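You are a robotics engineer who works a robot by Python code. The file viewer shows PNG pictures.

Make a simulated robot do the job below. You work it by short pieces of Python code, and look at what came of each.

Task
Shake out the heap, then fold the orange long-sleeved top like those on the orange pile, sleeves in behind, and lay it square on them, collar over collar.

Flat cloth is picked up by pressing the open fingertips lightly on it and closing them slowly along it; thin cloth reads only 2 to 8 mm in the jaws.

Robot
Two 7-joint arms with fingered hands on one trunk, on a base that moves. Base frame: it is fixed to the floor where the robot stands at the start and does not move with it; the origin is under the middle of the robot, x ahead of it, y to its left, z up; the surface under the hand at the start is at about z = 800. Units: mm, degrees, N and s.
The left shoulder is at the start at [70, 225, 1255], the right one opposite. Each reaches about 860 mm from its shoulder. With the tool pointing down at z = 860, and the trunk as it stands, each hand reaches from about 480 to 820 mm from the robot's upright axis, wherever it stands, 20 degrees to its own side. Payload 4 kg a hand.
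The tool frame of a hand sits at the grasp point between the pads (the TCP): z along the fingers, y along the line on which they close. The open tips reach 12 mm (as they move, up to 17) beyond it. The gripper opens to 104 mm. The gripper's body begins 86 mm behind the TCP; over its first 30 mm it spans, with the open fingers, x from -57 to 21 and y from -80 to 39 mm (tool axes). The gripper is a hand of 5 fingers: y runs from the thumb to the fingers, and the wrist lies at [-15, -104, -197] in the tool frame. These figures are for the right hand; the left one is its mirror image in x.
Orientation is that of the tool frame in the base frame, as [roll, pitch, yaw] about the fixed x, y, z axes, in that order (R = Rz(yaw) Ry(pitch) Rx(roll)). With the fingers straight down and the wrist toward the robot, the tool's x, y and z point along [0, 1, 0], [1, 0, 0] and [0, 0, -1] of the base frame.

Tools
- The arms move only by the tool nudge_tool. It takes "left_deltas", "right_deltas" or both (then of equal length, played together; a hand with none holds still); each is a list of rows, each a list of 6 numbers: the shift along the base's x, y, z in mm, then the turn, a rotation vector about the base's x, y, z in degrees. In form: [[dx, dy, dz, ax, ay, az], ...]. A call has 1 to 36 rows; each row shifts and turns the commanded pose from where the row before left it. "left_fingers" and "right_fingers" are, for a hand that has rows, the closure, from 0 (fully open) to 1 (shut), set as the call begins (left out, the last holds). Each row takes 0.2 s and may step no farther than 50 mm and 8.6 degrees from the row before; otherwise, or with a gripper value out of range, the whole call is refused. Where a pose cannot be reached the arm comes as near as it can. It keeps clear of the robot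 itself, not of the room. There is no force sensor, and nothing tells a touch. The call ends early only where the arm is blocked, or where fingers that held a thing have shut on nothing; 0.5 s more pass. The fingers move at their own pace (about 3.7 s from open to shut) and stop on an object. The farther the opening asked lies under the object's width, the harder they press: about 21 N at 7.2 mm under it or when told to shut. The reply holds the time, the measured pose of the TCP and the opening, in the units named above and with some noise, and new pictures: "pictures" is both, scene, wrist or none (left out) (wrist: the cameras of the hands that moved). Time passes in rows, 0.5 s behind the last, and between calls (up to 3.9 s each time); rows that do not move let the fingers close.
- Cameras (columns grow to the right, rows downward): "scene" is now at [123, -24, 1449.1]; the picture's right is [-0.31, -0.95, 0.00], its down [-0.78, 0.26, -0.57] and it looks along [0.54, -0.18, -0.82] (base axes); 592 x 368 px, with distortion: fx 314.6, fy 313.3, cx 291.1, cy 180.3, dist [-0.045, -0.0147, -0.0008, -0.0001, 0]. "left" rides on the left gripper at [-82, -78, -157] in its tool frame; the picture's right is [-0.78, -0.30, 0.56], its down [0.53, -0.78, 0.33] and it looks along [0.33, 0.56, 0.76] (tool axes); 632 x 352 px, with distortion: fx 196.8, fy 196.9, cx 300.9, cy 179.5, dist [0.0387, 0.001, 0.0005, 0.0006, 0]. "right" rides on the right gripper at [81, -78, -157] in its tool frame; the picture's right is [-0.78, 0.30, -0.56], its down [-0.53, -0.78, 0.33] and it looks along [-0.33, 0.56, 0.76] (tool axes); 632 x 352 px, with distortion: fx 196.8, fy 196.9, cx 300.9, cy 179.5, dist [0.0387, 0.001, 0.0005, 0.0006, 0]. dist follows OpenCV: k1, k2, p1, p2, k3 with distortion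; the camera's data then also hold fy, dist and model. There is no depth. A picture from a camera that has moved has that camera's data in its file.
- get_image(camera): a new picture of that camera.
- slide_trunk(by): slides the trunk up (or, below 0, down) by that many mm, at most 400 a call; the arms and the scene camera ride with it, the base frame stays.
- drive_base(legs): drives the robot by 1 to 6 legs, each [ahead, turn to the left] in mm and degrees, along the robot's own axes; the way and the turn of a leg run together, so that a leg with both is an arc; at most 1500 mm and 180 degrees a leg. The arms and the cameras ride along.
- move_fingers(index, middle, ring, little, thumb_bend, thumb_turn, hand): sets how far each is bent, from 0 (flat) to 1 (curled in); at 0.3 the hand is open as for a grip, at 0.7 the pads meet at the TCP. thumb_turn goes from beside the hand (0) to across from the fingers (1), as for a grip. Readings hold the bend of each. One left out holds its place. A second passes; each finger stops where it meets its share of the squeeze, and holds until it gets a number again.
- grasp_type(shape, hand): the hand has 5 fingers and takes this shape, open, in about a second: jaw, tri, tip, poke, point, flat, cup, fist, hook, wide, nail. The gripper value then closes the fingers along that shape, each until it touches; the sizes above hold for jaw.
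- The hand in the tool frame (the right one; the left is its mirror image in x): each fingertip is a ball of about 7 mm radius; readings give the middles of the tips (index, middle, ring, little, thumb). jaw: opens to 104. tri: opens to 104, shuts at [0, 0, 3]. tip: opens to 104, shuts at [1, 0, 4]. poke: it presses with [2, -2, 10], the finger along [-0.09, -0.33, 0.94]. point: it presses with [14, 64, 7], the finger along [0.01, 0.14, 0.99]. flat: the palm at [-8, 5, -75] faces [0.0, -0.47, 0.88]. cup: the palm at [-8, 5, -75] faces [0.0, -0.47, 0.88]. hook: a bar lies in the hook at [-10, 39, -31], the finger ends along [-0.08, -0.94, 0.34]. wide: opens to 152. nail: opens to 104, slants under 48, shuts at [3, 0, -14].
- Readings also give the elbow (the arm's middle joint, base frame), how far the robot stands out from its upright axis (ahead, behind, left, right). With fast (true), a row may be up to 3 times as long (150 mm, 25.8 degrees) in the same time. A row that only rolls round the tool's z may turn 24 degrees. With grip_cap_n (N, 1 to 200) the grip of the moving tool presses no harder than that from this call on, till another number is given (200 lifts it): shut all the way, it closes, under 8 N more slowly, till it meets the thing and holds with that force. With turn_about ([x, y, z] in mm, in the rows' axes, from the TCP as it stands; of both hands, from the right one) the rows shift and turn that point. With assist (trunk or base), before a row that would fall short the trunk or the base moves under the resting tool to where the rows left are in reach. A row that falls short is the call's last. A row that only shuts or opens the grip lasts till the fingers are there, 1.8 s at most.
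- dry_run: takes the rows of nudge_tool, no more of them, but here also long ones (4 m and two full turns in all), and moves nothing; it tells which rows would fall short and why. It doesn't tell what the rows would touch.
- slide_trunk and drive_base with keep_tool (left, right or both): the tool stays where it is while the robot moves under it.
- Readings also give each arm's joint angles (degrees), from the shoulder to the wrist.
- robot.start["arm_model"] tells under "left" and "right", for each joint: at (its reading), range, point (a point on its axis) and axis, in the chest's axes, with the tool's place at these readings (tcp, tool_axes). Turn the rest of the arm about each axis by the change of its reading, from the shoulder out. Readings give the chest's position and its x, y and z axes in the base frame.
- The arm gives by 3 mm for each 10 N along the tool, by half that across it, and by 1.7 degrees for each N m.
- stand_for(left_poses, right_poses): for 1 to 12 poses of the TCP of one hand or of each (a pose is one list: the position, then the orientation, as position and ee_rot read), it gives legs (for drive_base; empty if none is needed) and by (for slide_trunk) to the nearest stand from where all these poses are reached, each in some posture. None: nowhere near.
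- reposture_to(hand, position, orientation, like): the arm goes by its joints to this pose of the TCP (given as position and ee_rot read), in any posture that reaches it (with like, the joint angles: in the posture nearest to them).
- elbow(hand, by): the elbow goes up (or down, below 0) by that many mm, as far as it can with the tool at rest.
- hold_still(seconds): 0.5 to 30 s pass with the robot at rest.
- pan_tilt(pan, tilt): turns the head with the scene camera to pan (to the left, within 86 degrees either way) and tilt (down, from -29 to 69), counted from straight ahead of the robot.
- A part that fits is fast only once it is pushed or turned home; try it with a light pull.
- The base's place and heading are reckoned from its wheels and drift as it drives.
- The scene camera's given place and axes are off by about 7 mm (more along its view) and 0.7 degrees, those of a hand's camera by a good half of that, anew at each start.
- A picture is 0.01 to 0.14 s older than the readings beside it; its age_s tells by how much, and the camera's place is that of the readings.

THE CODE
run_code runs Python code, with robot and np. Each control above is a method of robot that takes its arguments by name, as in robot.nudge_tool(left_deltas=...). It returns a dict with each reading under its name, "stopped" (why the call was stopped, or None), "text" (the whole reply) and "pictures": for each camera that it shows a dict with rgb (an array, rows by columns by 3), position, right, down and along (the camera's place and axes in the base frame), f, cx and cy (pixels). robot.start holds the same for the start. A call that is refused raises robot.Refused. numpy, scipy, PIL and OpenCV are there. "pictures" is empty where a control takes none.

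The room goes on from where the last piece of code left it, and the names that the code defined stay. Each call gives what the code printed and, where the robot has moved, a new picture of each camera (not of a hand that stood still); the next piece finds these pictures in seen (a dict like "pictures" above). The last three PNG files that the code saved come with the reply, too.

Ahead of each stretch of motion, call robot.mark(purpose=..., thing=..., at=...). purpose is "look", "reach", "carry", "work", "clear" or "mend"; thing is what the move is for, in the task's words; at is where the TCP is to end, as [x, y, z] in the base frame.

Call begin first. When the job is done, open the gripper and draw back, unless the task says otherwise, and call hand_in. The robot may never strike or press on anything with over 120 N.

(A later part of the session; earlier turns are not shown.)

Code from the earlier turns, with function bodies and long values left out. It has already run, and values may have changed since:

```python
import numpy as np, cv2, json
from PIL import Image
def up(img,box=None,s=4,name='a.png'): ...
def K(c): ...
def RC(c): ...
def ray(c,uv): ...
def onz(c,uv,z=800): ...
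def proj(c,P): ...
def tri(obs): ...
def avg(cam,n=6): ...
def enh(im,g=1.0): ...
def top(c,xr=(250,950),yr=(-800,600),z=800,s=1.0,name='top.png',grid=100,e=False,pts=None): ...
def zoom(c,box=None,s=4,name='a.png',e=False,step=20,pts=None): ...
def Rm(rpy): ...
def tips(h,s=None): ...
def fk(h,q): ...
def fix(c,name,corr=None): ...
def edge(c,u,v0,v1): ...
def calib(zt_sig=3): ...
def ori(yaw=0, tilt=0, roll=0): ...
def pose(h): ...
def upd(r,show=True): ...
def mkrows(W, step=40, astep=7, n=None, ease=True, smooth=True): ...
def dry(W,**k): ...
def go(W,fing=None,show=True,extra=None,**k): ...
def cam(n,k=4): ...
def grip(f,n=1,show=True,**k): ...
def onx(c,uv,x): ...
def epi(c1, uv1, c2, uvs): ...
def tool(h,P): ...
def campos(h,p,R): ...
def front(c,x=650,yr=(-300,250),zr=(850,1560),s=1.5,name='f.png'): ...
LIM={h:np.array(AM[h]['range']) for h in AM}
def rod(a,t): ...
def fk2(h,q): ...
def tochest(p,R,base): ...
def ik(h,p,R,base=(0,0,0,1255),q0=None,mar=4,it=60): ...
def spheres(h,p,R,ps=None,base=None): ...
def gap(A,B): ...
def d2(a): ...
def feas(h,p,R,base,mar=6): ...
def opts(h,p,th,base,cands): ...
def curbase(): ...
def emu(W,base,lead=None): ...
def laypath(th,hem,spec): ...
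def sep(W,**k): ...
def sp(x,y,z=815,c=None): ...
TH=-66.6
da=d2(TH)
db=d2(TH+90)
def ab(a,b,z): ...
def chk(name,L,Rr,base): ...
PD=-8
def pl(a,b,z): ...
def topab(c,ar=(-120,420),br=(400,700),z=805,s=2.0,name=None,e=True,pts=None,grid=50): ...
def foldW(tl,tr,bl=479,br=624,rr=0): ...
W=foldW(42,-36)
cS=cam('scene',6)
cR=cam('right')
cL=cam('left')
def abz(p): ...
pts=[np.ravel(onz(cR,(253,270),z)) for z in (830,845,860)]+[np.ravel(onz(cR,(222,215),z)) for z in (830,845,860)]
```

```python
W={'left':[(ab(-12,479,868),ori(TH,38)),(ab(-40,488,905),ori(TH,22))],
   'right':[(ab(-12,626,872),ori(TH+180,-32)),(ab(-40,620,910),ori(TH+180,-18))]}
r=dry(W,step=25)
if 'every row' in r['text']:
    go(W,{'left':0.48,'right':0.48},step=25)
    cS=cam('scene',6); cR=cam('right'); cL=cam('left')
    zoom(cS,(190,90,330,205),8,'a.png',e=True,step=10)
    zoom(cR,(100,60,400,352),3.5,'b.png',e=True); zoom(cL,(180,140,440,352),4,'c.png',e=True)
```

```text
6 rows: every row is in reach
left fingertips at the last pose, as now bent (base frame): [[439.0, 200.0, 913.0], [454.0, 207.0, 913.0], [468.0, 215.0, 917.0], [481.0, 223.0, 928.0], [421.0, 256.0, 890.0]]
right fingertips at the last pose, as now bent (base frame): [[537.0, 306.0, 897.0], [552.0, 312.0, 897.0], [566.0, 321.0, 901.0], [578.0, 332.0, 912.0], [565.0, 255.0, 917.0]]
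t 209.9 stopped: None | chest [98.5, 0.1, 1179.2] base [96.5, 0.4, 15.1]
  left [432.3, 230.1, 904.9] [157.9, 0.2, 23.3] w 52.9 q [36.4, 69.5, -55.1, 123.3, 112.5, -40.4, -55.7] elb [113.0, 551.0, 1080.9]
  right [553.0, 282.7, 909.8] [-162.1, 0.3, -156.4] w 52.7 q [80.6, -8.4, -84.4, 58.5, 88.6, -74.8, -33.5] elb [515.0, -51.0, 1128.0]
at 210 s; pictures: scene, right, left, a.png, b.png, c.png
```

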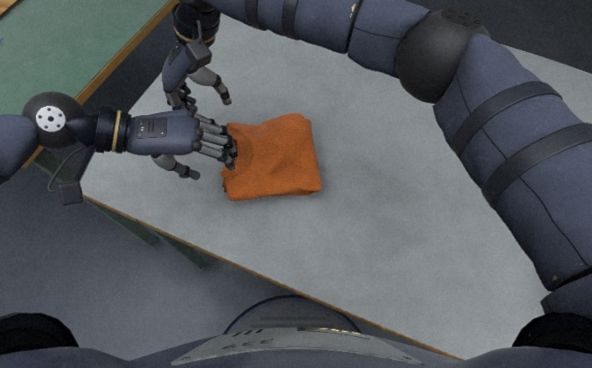

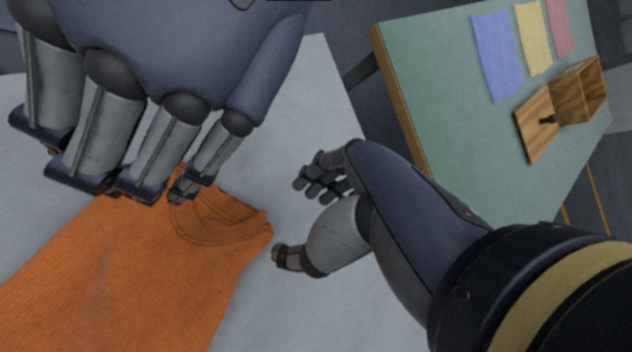

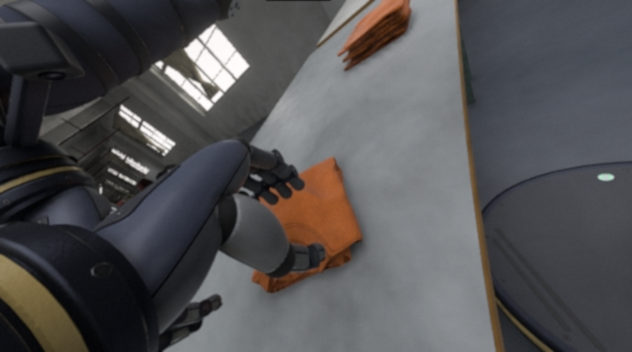

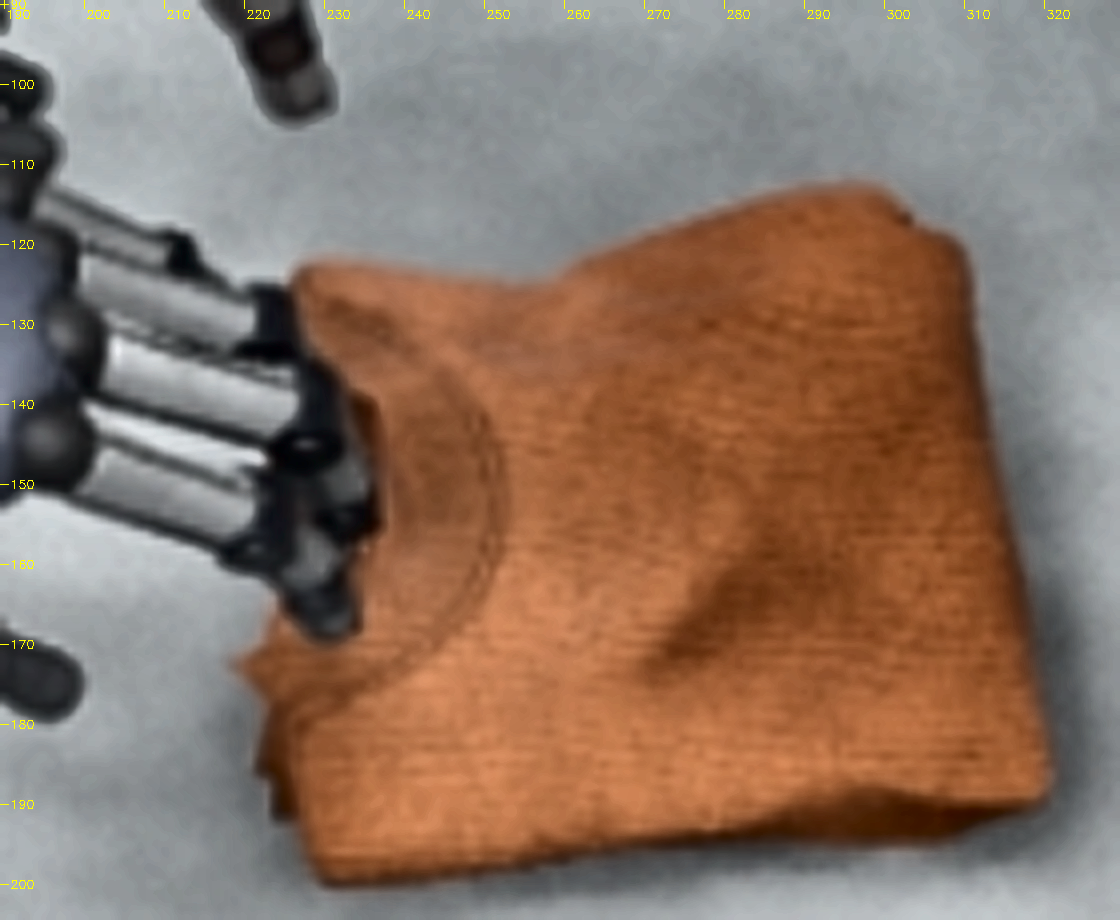

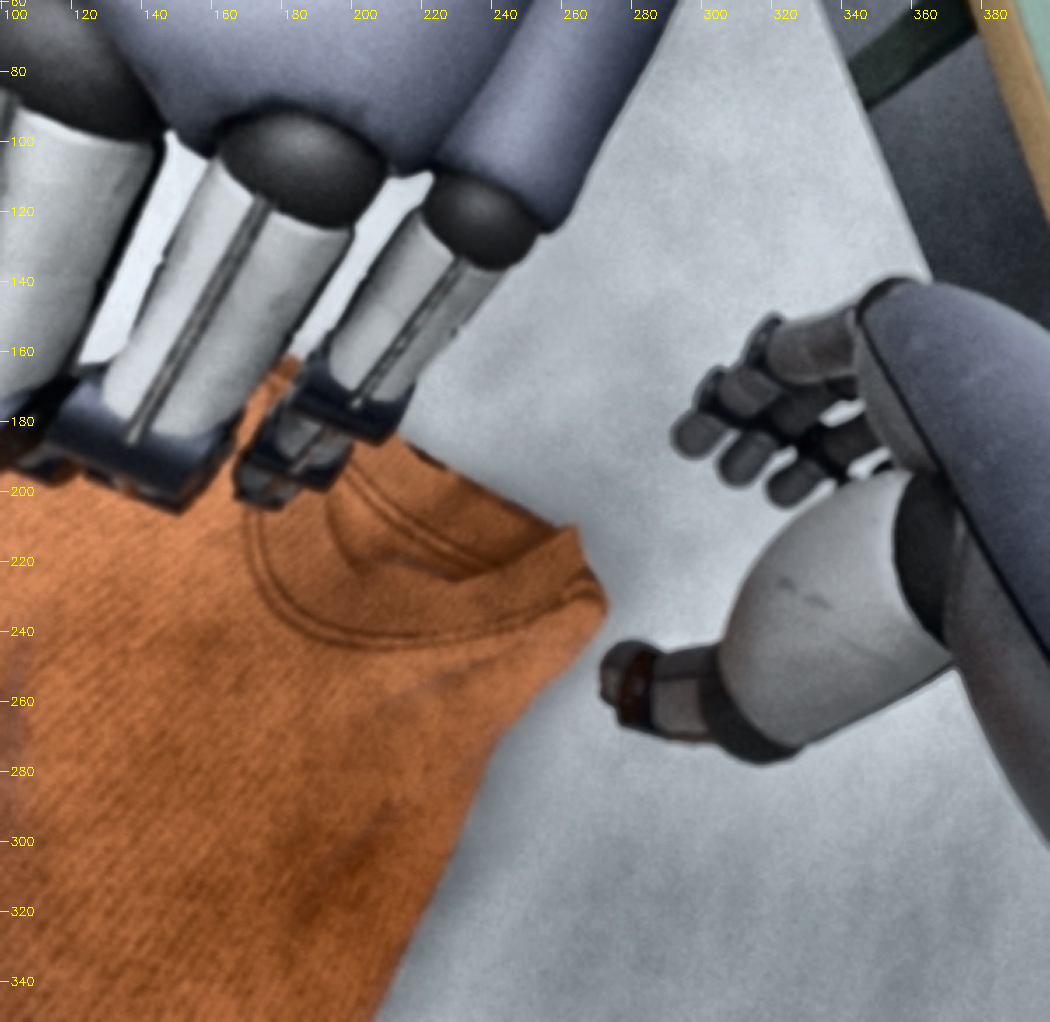

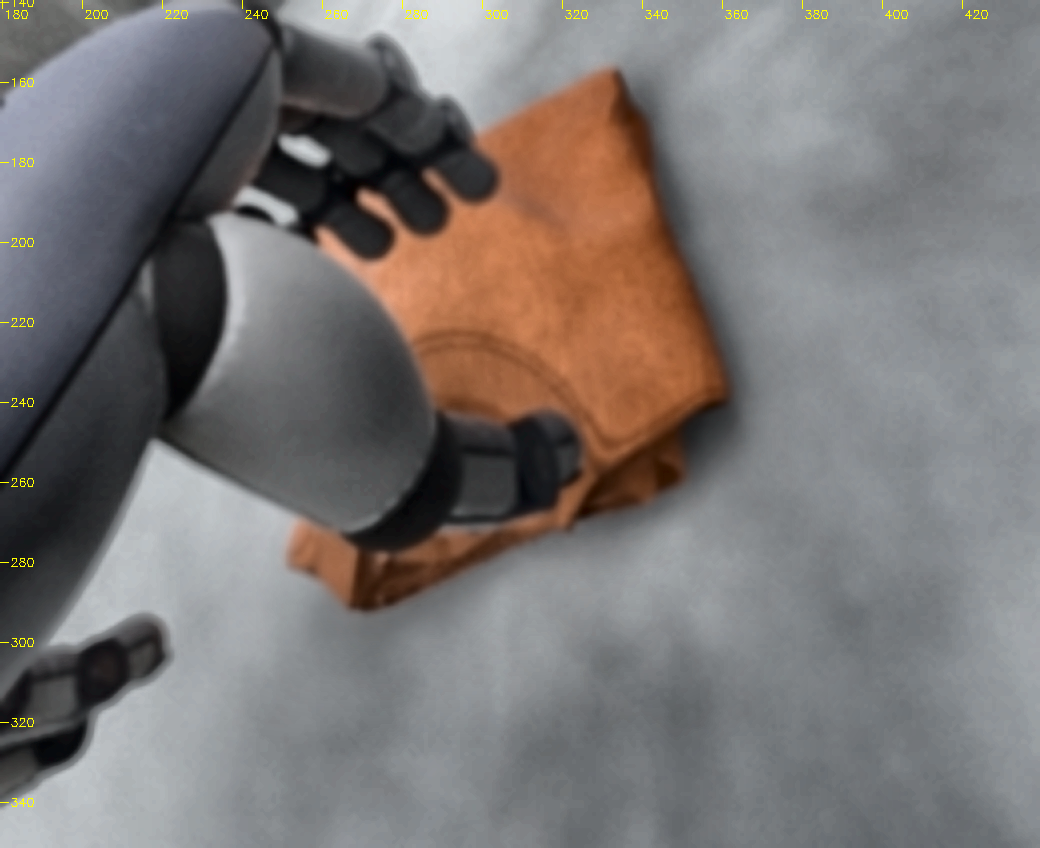

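```python
print('near neck',[ (abz(p),e) for p,e in [tri([(cS,(218.3,172.3)),(cL,(321.5,271.5))])]])
print('near shoulder',[ (abz(p),e) for p,e in [tri([(cS,(229,199.3)),(cL,(360.5,239.5))])]])
print('far shoulder',[ (abz(p),e) for p,e in [tri([(cS,(226.5,123)),(cR,(273,232.5)),(cL,(251.5,280))])]])
print('far neck',[ (abz(p),e) for p,e in [tri([(cR,(264,209.5)),(cL,(267,290.5))])]])
print('collar bottom',[ (abz(p),e) for p,e in [tri([(cS,(252.5,152)),(cR,(180,231)),(cL,(297,222.5))])]])
print('near fold corner',[ (abz(p),e) for p,e in [tri([(cS,(320.5,188.5)),(cL,(333,156.5))])]])
for nm,c,uv in (('hem near',cL,(350.5,259)),('hem near S',cS,(223.5,191.5)),('hem far',cL,(270,291.5)),('hem mid',cL,(300,279))):
    print(nm,abz(np.ravel(onz(c,uv,804))))
Image.fromarray(np.hstack([topab(cS,(-80,200),(420,680),z=830,s=2.2),topab(cR,(-80,200),(420,680),z=830,s=2.2)])).save('a.png')
Image.fromarray(np.hstack([topab(cL,(-80,200),(420,680),z=805,s=2.2),topab(cL,(-80,200),(420,680),z=830,s=2.2)])).save('b.png')
```

```text
near neck [(array([-45., 529., 817.]), [0.6, 0.6])]
near shoulder [(array([-28., 470., 813.]), [0.4, 0.4])]
far shoulder [(array([-19., 639., 831.]), [1.9, 2.0, 0.1])]
far neck [(array([-38., 617., 820.]), [0.1, 0.1])]
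collar bottom [(array([ 26., 547., 840.]), [4.5, 1.9, 3.4])]
near fold corner [(array([147., 462., 822.]), [0.2, 0.2])]
hem near [-39. 493. 804.]
hem near S [-39. 492. 804.]
hem far [-31. 627. 804.]
hem mid [-34. 571. 804.]
at 210 s; pictures: a.png, b.png
```

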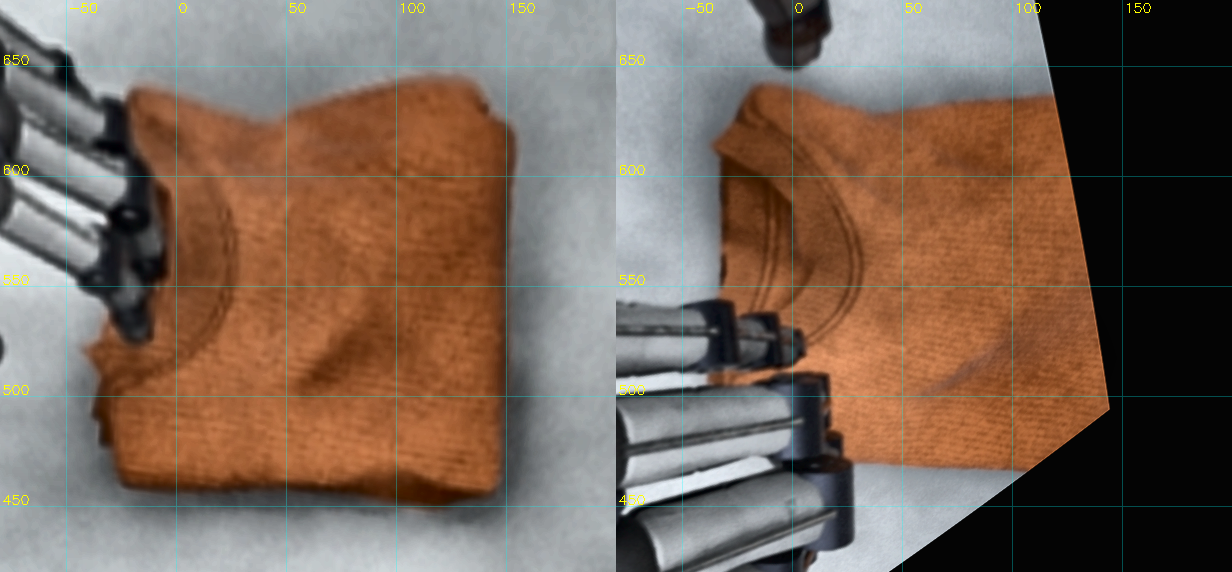

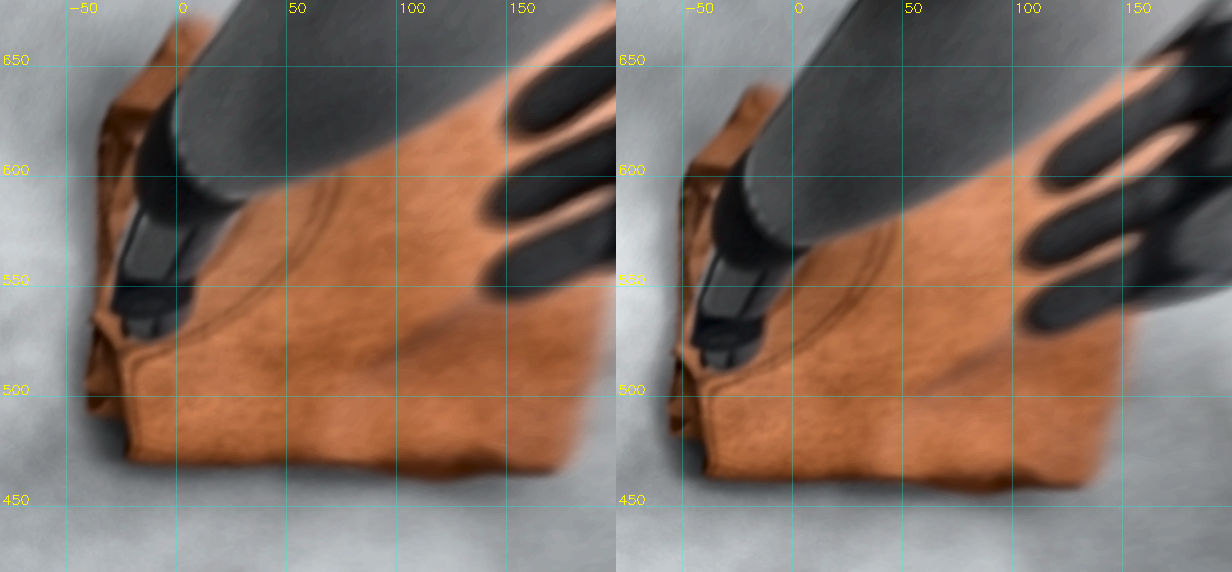

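```python
import itertools
bL,bR=504,612
pick={'left':[(ab(-24,bL,860),ori(TH-2,10)),(ab(-21,bL,815),ori(TH-2,7))],'right':[(ab(-22,bR,865),ori(TH+178,-10,3)),(ab(-17,bR,816),ori(TH+178,-8,3))]}
lift={'left':[(ab(0,bL,880),ori(TH-2,5)),(ab(70,bL,960),ori(TH-2,0)),(ab(120,bL,1060),ori(TH-2,0))],'right':[(ab(5,bR,880),ori(TH+178,-5,5)),(ab(75,bR,960),ori(TH+178,0,8)),(ab(125,bR,1060),ori(TH+178,0,10))]}
for k in (pick,lift):
    for l,r in zip(k['left'],k['right']): chk('',l,r,curbase())
dry({h:pick[h]+lift[h] for h in pick})
YL=PD+180-360; YR=PD
def placeW(tl=15,tr=-15,rl=0,rr=10):
    pts=[(-85,1060,0),(-80,1015,0),(-20,985,.4),(35,935,.8),(58,892,1)]
    return {'left':[(pl(a,51,z),ori(YL,tl*f,rl)) for a,z,f in pts],'right':[(pl(a,-57,z),ori(YR,tr*f,rr)) for a,z,f in pts]}
for H in (-55,-60,-65,-70,-75):
    B=(96.5,0.4,H,1179); print(H)
    W=placeW()
    for l,r in zip(W['left'],W['right']): chk('',l,r,B)
```

```text
True True gap 25 [ 22.  47. -33. 119.  83. -68. -42.] [ 59.  -6. -58.  64.  65. -84. -38.]
    True True gap 24 [ 20.  45. -37. 115.  78. -66. -44.] [ 55.  -5. -59.  62.  65. -78. -43.]
    True True gap 28 [ 29.  42. -36. 120.  77. -76. -32.] [ 58.  -1. -54.  68.  70. -85. -40.]
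    True True gap 33 [ 46.  27. -42. 119.  72. -90. -14.] [ 62.   8. -46.  75.  81. -93. -39.]
    True True gap 37 [ 61.  15. -40. 113.  76. -99.  -4.] [  71.   11.  -41.   73.   89. -104.  -35.]
12 rows: every row is in reach
left fingertips at the last pose, as now bent (base frame): [[517.0, 57.0, 1056.0], [533.0, 63.0, 1056.0], [548.0, 69.0, 1060.0], [563.0, 71.0, 1072.0], [497.0, 123.0, 1057.0]]
right fingertips at the last pose, as now bent (base frame): [[593.0, 158.0, 1058.0], [609.0, 164.0, 1055.0], [624.0, 170.0, 1056.0], [638.0, 179.0, 1065.0], [624.0, 96.0, 1058.0]]
-55
    True True gap 36 [  75.    2.  -49.   71.   97. -108.  -62.] [ 60.  27. -28.  95.  71. -97.   1.]
    True True gap 36 [  71.    4.  -51.   72.   95. -105.  -66.] [ 55.  28. -30.  95.  68. -92.  -1.]
    True True gap 36 [  70.    7.  -50.   60.   97. -107.  -79.] [ 60.  18. -36.  79.  62. -92.  -4.]
    True True gap 36 [  71.    6.  -50.   40.   98. -108.  -97.] [ 65.   8. -41.  58.  57. -87. -10.]
    True True gap 36 [  76.   -2.  -53.   11.   96. -109. -117.] [ 67.   1. -43.  43.  55. -82. -15.]
-60
    True True gap 36 [  73.    9.  -46.   78.   98. -108.  -58.] [ 63.  21. -32.  90.  69. -96.  -1.]
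    True True gap 36 [  68.   11.  -48.   78.   95. -105.  -62.] [ 58.  22. -33.  90.  67. -92.  -4.]
    True True gap 36 [  67.   15.  -47.   68.   98. -106.  -75.] [ 63.  11. -39.  73.  61. -90.  -7.]
    True True gap 36 [  67.   15.  -47.   51.   99. -108.  -92.] [ 69.  -0. -43.  49.  57. -85. -14.]
    True True gap 36 [  67.   12.  -49.   35.   98. -108. -104.] [ 72.  -8. -44.  28.  56. -78. -22.]
-65
    True True gap 36 [  70.   16.  -44.   84.   99. -108.  -55.] [ 66.  14. -35.  84.  68. -95.  -4.]
    True True gap 36 [  66.   17.  -46.   85.   96. -105.  -59.] [ 61.  15. -36.  84.  66. -91.  -6.]
    True True gap 36 [  64.   22.  -44.   75.   99. -106.  -72.] [ 66.   4. -41.  66.  61. -89. -10.]
    True True gap 36 [  63.   23.  -45.   59.  101. -107.  -88.] [ 73.  -9. -44.  37.  58. -82. -19.]
    True False gap 36 [  63.   21.  -46.   47.  100. -107.  -99.] [ 81. -19. -60.   8.  76. -70. -30.]
-70
    True True gap 36 [  68.   22.  -41.   89.  100. -108.  -52.] [ 68.   8. -37.  78.  68. -94.  -7.]
    True True gap 36 [  63.   24.  -43.   90.   97. -105.  -56.] [ 64.   8. -39.  78.  66. -90.  -9.]
    True True gap 36 [  61.   29.  -41.   81.  101. -105.  -69.] [ 69.  -3. -43.  58.  61. -87. -14.]
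    True True gap 36 [  59.   31.  -41.   67.  103. -106.  -85.] [ 81. -19. -53.  17.  70. -75. -28.]
    True False gap 36 [  58.   30.  -42.   56.  102. -106.  -95.] [ 82. -19. -90.  17. 104. -63. -26.]
-75
    True True gap 36 [  65.   29.  -38.   95.  101. -108.  -49.] [ 70.   1. -39.  71.  68. -92. -10.]
    True True gap 36 [  60.   31.  -39.   95.   99. -105.  -53.] [ 66.   2. -41.  72.  66. -88. -12.]
    True True gap 36 [  57.   36.  -37.   86.  103. -104.  -67.] [ 72. -10. -44.  49.  62. -84. -18.]
    True False gap 36 [  54.   39.  -37.   73.  105. -105.  -83.] [ 86. -19. -90.  23. 106. -65. -25.]
    True False gap 36 [  53.   37.  -39.   63.  105. -105.  -93.] [ 78. -19. -71.  22.  81. -63. -21.]
at 210 s; pictures: scene
```

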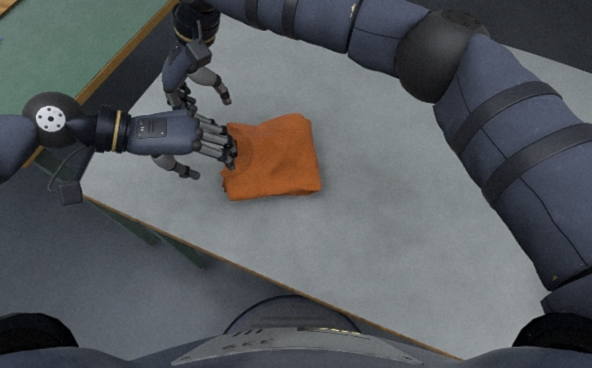

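```python
found=[]
def scan(name,o,d=0):
    if isinstance(o,dict):
        if 'rgb' in o and 'position' in o: found.append((name,o))
        elif d<2:
            for k,v in list(o.items()): scan(name+'.'+str(k),v,d+1)
for k,v in list(globals().items()):
    if not k.startswith('_') and k not in('found',): scan(k,v)
for n,c in found:
    try:
        P=np.array([[98,0,820.]]); d=(P[0]-np.array(c['position']))@np.array(c['along']); uv=proj(c,P)[0]
        print(n,np.round(c['position']),round(d),uv.round(0) if d>0 else None)
    except Exception as e: print(n,'err')
print(LIM)
```

```text
seen.scene [ 213.   31. 1364.] 425 [291. 434.]
seen.right [ 488.  226. 1083.] 68 [-10000. -10000.]
seen.left [ 306.  319. 1022.] 163 [-10000. -10000.]
S.pictures.scene [ 123.  -24. 1449.] 499 [282. 414.]
S.pictures.right [ 437. -248. 1176.] -1 None
S.pictures.left [ 423.   24. 1186.] 90 [-10000. -10000.]
v [ 423.   24. 1186.] 90 [-10000. -10000.]
sc0 [ 123.  -24. 1449.] 499 [282. 414.]
r0 [ 437. -248. 1176.] -1 None
l0 [ 423.   24. 1186.] 90 [-10000. -10000.]
st.pictures.scene [ 123.  -24. 1449.] 499 [282. 414.]
st.pictures.right [ 437. -248. 1176.] -1 None
st.pictures.left [ 423.   24. 1186.] 90 [-10000. -10000.]
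sc [ 127.  -24. 1445.] 495 [284. 414.]
ll [ 423.   25. 1182.] 88 [-10000. -10000.]
c [ 308.  318. 1018.] 159 [-10000. -10000.]
r1 [ 437. -218. 1056.] -80 None
cl [494. 369. 929.] 82 [-10000. -10000.]
s1 [ 155.  -10. 1496.] 226 [-10000. -10000.]
r2 [ 441.  -69. 1500.] -513 None
s2 [ 155.  -10. 1497.] 226 [-10000. -10000.]
l2 [ 517.  202. 1448.] 74 [-10000. -10000.]
s3 [ 155.  -10. 1496.] 226 [-10000. -10000.]
l3 [ 424.   47. 1423.] -172 None
l4 [ 464.   20. 1428.] -211 None
s4 [ 155.  -10. 1496.] 226 [-10000. -10000.]
l5 [ 532.   70. 1429.] -204 None
s5 [ 155.  -10. 1496.] 226 [-10000. -10000.]
s6 [ 155.  -10. 1496.] 225 [-10000. -10000.]
r6 [ 482. -166. 1578.] -158 None
l6 [ 481.  127. 1578.] -160 None
s7 [1.220e+02 1.000e+00 1.435e+03] 535 [293. 356.]
s8 [2.200e+02 1.000e+00 1.435e+03] 489 [294. 422.]
s9 [2.190e+02 1.000e+00 1.435e+03] 489 [294. 422.]
l9 [493. 369. 929.] 82 [-10000. -10000.]
r9 [294. 164. 932.] -113 None
s10 [2.200e+02 1.000e+00 1.435e+03] 489 [294. 422.]
r10 [ 745.  -43. 1034.] -33 None
s11 [2.190e+02 1.000e+00 1.435e+03] 489 [294. 422.]
l11 [494. 369. 929.] 82 [-10000. -10000.]
s12 [ 220.    2. 1436.] 490 [294. 422.]
l12 [494. 369. 929.] 82 [-10000. -10000.]
r12 [ 443.  105. 1093.] -3 None
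r13 [352. 208. 980.] -32 None
s13 [2.190e+02 1.000e+00 1.435e+03] 489 [294. 422.]
s14 [2.200e+02 1.000e+00 1.436e+03] 490 [294. 422.]
r14 [ 513. -158. 1101.] -94 None
s15 [2.200e+02 1.000e+00 1.436e+03] 490 [294. 422.]
s16 [2.19e+02 1.00e+00 1.36e+03] 423 [294. 434.]
l16 [ 573.  163. 1018.] -114 None
r16 [ 792.   37. 1042.] -33 None
s17 [2.20e+02 1.00e+00 1.36e+03] 423 [294. 434.]
s18 [2.20e+02 1.00e+00 1.36e+03] 423 [294. 434.]
r18 [ 629.   99. 1143.] -63 None
r19 [ 504.  143. 1192.] -109 None
s19 [2.20e+02 1.00e+00 1.36e+03] 423 [294. 434.]
l19 [ 518.  167. 1025.] -163 None
l20 [386. 142. 921.] -263 None
r20 [ 338.    4. 1077.] 23 [-10000. -10000.]
s20 [2.19e+02 1.00e+00 1.36e+03] 422 [294. 434.]
l21 [ 440.  397. 1073.] 60 [-10000. -10000.]
r21 [ 481.  153. 1021.] -40 None
s21 [2.19e+02 1.00e+00 1.36e+03] 423 [294. 434.]
l22 [ 440.  396. 1073.] 60 [-10000. -10000.]
r22 [ 446.  -99. 1108.] -48 None
s22 [2.19e+02 1.00e+00 1.36e+03] 423 [294. 434.]
s23 [2.19e+02 1.00e+00 1.36e+03] 423 [294. 434.]
l23 [ 440.  397. 1073.] 60 [-10000. -10000.]
r24 [ 612. -179. 1059.] 140 [-10000. -10000.]
s24 [2.20e+02 1.00e+00 1.36e+03] 423 [294. 434.]
cS [ 215.   32. 1359.] 422 [294. 434.]
cR [ 492.  230. 1081.] 62 [-10000. -10000.]
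cL [ 308.  318. 1018.] 159 [-10000. -10000.]
{'left': array([[ -66.,  170.],
       [ -23.,  147.],
       [-147.,  147.],
       [   2.,  144.],
       [-164.,  164.],
       [-115.,  115.],
       [-172.,  172.]]), 'right': array([[ -66.,  170.],
       [ -23.,  147.],
       [-147.,  147.],
       [   2.,  144.],
       [-164.,  164.],
       [-115.,  115.],
       [-172.,  172.]])}
at 210 s; pictures: none, as the robot has not moved
```

```python
vis=[]
for n,c in found:
    if c['rgb'].shape[1]!=632: continue
    P=np.array([[x,y,z] for x in (100,160,220) for y in (-150,0,150) for z in (600,800,950)],float); uv=proj(c,P)
    ok=(uv[:,0]>0)&(uv[:,0]<632)&(uv[:,1]>0)&(uv[:,1]<352)
    if ok.sum(): print(n,ok.sum(),P[ok].tolist()[:6]); vis.append((n,c))
def edge_d(x,y): return (np.array([288,0])-[x,y])@np.array([np.cos(np.radians(-7.9)),np.sin(np.radians(-7.9))])
print('edge dist now',edge_d(96.5,0.4))
W=placeW()
res=[]
for H in (-45,-50,-55,-60,-65,-70):
  for fw in (0,30,60):
    for cz in (1130,1180,1230):
        B=(96.5+fw*np.cos(np.radians(H)),0.4+fw*np.sin(np.radians(H)),H,cz); ok=True; q4=[]
        for i in (0,4):
            for h in ('left','right'):
                f=feas(h,*W[h][i],B,mar=6); ok&=f[0]; q4.append(round(f[1][3]))
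        if ok: print(H,fw,cz,round(edge_d(B[0],B[1])),q4)
```

```text
seen.right 2 [[160.0, 150.0, 600.0], [220.0, 150.0, 600.0]]
seen.left 8 [[100.0, -150.0, 600.0], [160.0, -150.0, 600.0], [160.0, 0.0, 600.0], [220.0, -150.0, 600.0], [220.0, -150.0, 800.0], [220.0, 0.0, 600.0]]
c 8 [[100.0, -150.0, 600.0], [160.0, -150.0, 600.0], [160.0, 0.0, 600.0], [220.0, -150.0, 600.0], [220.0, -150.0, 800.0], [220.0, 0.0, 600.0]]
r24 2 [[160.0, 150.0, 600.0], [220.0, 150.0, 600.0]]
cR 2 [[160.0, 150.0, 600.0], [220.0, 150.0, 600.0]]
cL 8 [[100.0, -150.0, 600.0], [160.0, -150.0, 600.0], [160.0, 0.0, 600.0], [220.0, -150.0, 600.0], [220.0, -150.0, 800.0], [220.0, 0.0, 600.0]]
edge dist now 189.737540028551
-45 60 1130 142 [71, 114, 38, 83]
-45 60 1180 142 [74, 117, 32, 82]
-45 60 1230 142 [76, 118, 20, 79]
-50 30 1130 167 [70, 104, 33, 67]
-50 30 1180 167 [73, 107, 26, 65]
-50 60 1130 145 [78, 111, 50, 77]
-50 60 1180 145 [81, 113, 46, 75]
-50 60 1230 145 [83, 115, 39, 72]
-55 0 1130 190 [68, 92, 24, 45]
-55 0 1180 190 [71, 95, 10, 43]
-55 30 1130 169 [77, 100, 46, 59]
-55 30 1180 169 [80, 102, 41, 57]
-55 30 1230 169 [81, 103, 33, 53]
-55 60 1130 149 [85, 106, 60, 70]
-55 60 1180 149 [87, 109, 56, 68]
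-55 60 1230 149 [89, 110, 50, 65]
-60 0 1130 190 [74, 87, 40, 32]
-60 0 1180 190 [78, 90, 35, 28]
-60 0 1230 190 [79, 91, 24, 18]
-60 30 1130 171 [83, 95, 56, 50]
-60 30 1180 171 [86, 97, 52, 48]
-60 30 1230 171 [87, 99, 46, 43]
-60 60 1130 153 [91, 102, 67, 62]
-60 60 1180 153 [93, 105, 64, 60]
-60 60 1230 153 [95, 106, 59, 57]
-65 30 1130 173 [89, 89, 63, 37]
-65 30 1180 173 [92, 92, 60, 34]
-65 30 1230 173 [93, 93, 55, 28]
-65 60 1130 157 [96, 97, 74, 52]
-65 60 1180 157 [99, 100, 71, 50]
-65 60 1230 157 [100, 101, 66, 46]
-70 60 1130 162 [101, 91, 79, 40]
-70 60 1180 162 [104, 94, 76, 37]
-70 60 1230 162 [106, 95, 72, 32]
at 210 s; pictures: none, as the robot has not moved
```

```python
pick={'left':[(ab(-24,bL,858),ori(TH-2,10)),(ab(-21,bL,813.5),ori(TH-2,7))],'right':[(ab(-23,bR,866),ori(TH+178,-12,3)),(ab(-19,bR,815),ori(TH+178,-10,3))]}
r=dry(pick,step=25)
if 'every row' in r['text']:
    robot.mark(purpose='reach',thing='orange long-sleeved top',at=ab(-21,bL,813.5).round(0).tolist())
    go(pick,{'left':0.56,'right':0.56},step=25)
    for h in ('left','right'):
        T=tips(h); print(h,np.c_[T@da,T@db,T[:,2]].round(0).tolist())
    cS=cam('scene',6); cR=cam('right'); cL=cam('left')
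    zoom(cS,(190,90,330,215),8,'a.png',e=True,step=10)
    zoom(cR,(160,100,380,320),4.5,'b.png',e=True); zoom(cL,(160,140,400,352),4,'c.png',e=True)
```

```text
6 rows: every row is in reach
left fingertips at the last pose, as now bent (base frame): [[461.0, 186.0, 814.0], [477.0, 192.0, 814.0], [491.0, 198.0, 818.0], [506.0, 202.0, 830.0], [441.0, 252.0, 806.0]]
right fingertips at the last pose, as now bent (base frame): [[537.0, 289.0, 806.0], [552.0, 295.0, 805.0], [567.0, 302.0, 808.0], [580.0, 312.0, 819.0], [567.0, 228.0, 819.0]]
t 211.5 stopped: None | chest [97.4, 0.1, 1179.1] base [96.5, 0.4, 15.1]
  left [454.4, 219.5, 815.8] [172.7, -0.3, 21.3] w 46.1 q [42.7, 56.5, -67.0, 114.9, 87.4, -47.0, -41.1] elb [174.0, 528.0, 1039.0]
  right [554.4, 261.4, 816.8] [-169.8, -3.0, -159.3] w 45.2 q [69.3, -2.2, -84.8, 59.2, 88.2, -64.5, -38.8] elb [514.0, -88.0, 1065.0]
left [[9.0, 497.0, 816.0], [9.0, 514.0, 816.0], [9.0, 530.0, 820.0], [12.0, 545.0, 834.0], [-51.0, 505.0, 809.0]]
right [[-48.0, 607.0, 809.0], [-47.0, 624.0, 808.0], [-48.0, 641.0, 809.0], [-53.0, 656.0, 820.0], [11.0, 612.0, 820.0]]
at 211 s; pictures: scene, right, left, a.png, b.png, c.png
```

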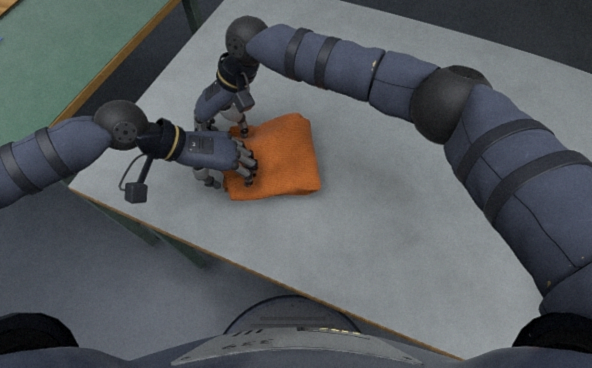

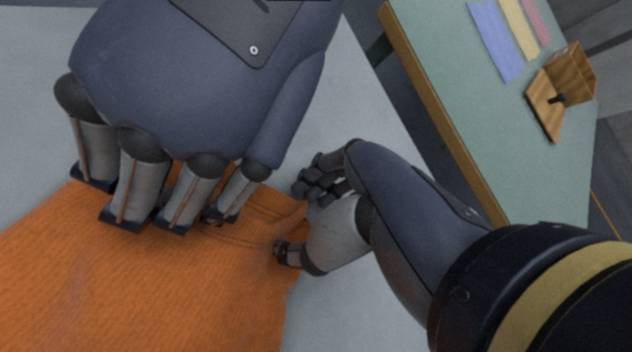

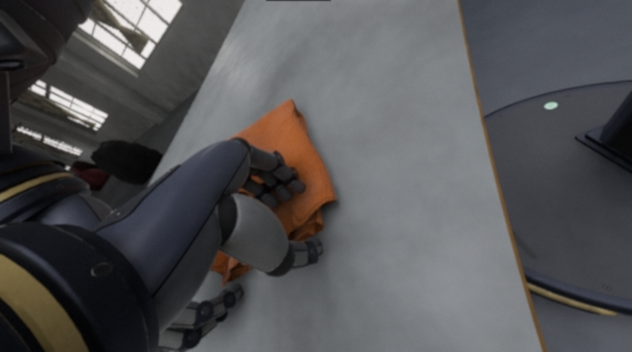

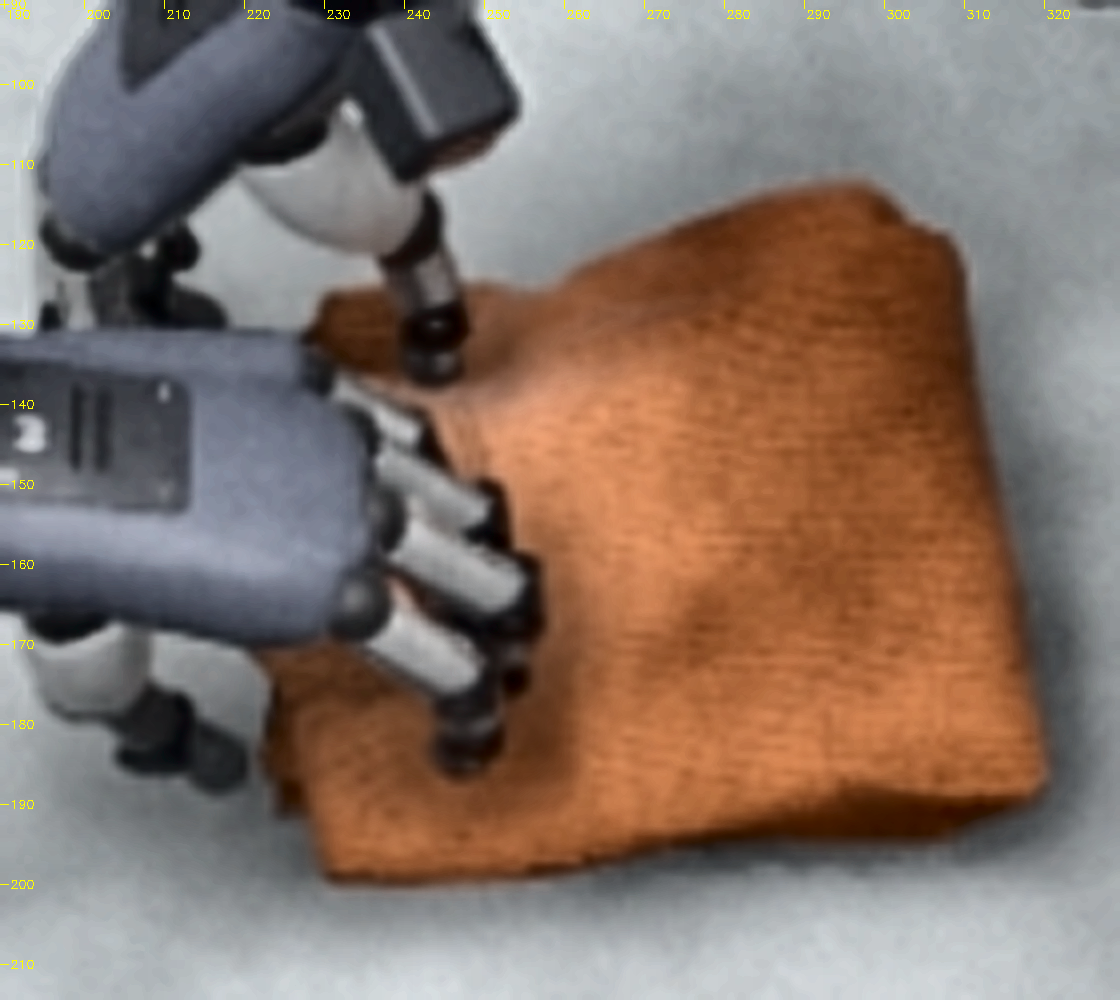

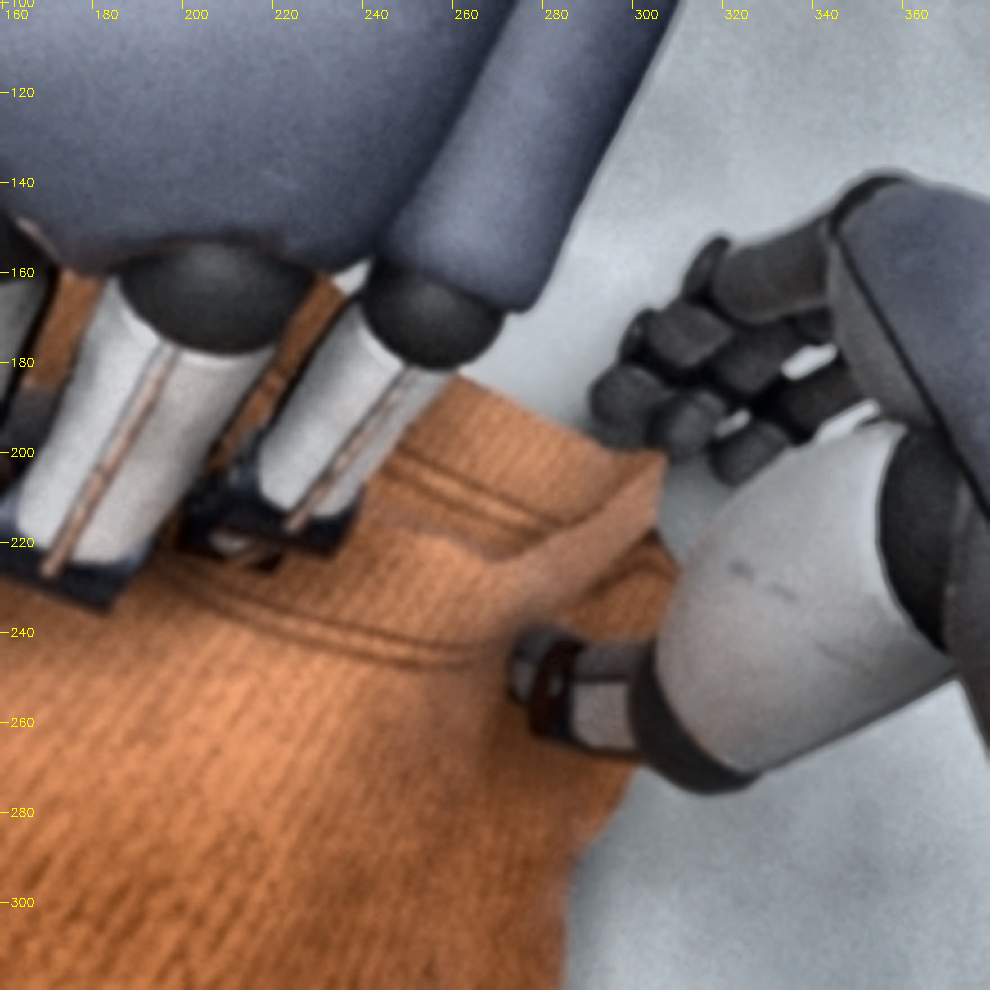

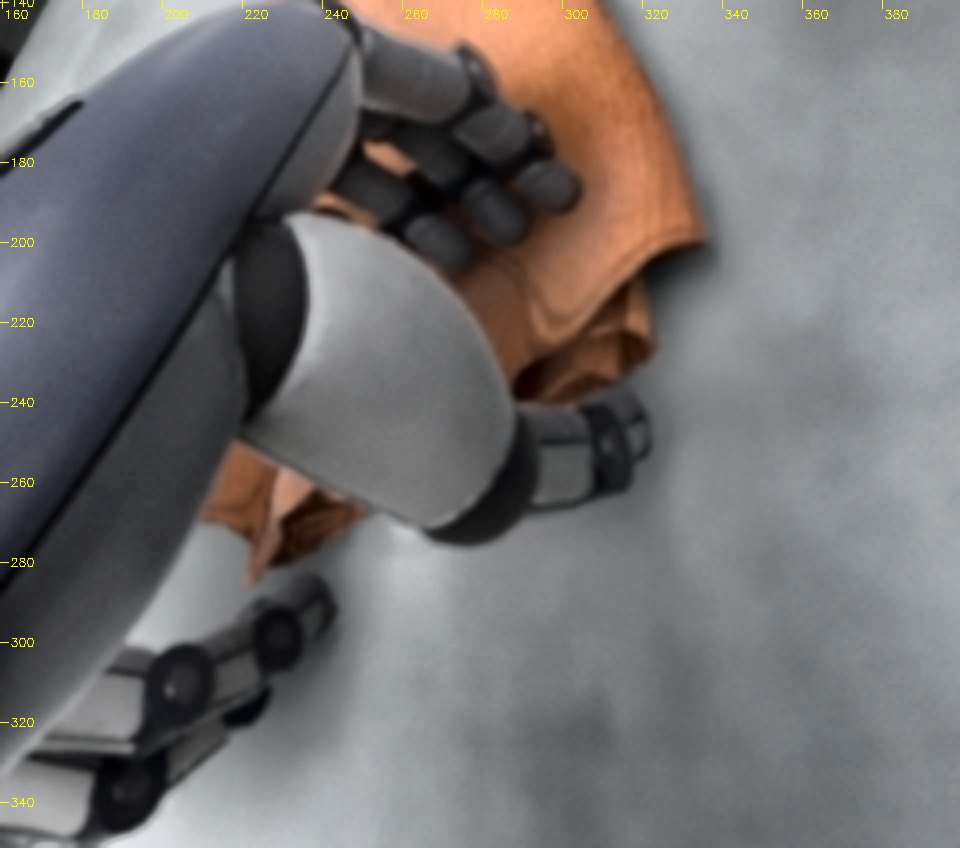

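```python
robot.mark(purpose='carry',thing='orange long-sleeved top',at=pl(55,51,890).round(0).tolist())
rows=[[0,0,-0.3,0,0,0]]*7+[[0]*6]*2
r=upd(robot.nudge_tool(left_deltas=rows,right_deltas=rows,left_fingers=1.0,right_fingers=1.0))
W={'left':[(ab(-14,bL,872),ori(TH-2,6))],'right':[(ab(-12,bR,872),ori(TH+178,-7,5))]}
go(W,step=22)
cS=cam('scene',6); cR=cam('right'); cL=cam('left')
zoom(cS,(190,90,330,215),8,'a.png',e=True,step=10)
zoom(cR,(160,100,380,320),4.5,'b.png',e=True); zoom(cL,(160,140,400,352),4,'c.png',e=True)
```

```text
t 215.6 stopped: None | chest [97.2, -0.5, 1179.0] base [96.5, 0.4, 15.1]
  left [454.8, 217.9, 817.1] [172.3, -0.5, 21.3] w 0.0 q [42.6, 56.5, -66.9, 115.1, 87.6, -46.7, -41.3] elb [174.0, 528.0, 1039.0]
  right [553.7, 261.2, 815.3] [-169.8, -3.0, -159.1] w 0.0 q [69.2, -2.3, -84.9, 59.1, 88.1, -64.5, -38.8] elb [513.0, -87.0, 1064.0]
t 217.0 stopped: None | chest [98.5, 0.2, 1178.9] base [96.5, 0.4, 15.1]
  left [456.1, 214.9, 866.5] [174.9, 0.5, 21.4] w 0.0 q [48.5, 56.5, -64.8, 119.6, 87.5, -54.3, -32.5] elb [187.0, 532.0, 1055.0]
  right [558.1, 253.5, 869.5] [-172.9, -5.0, -159.4] w 0.0 q [72.1, 1.4, -80.1, 64.5, 91.4, -68.7, -36.8] elb [526.0, -106.0, 1081.0]
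at 217 s; pictures: scene, right, left, a.png, b.png, c.png
```

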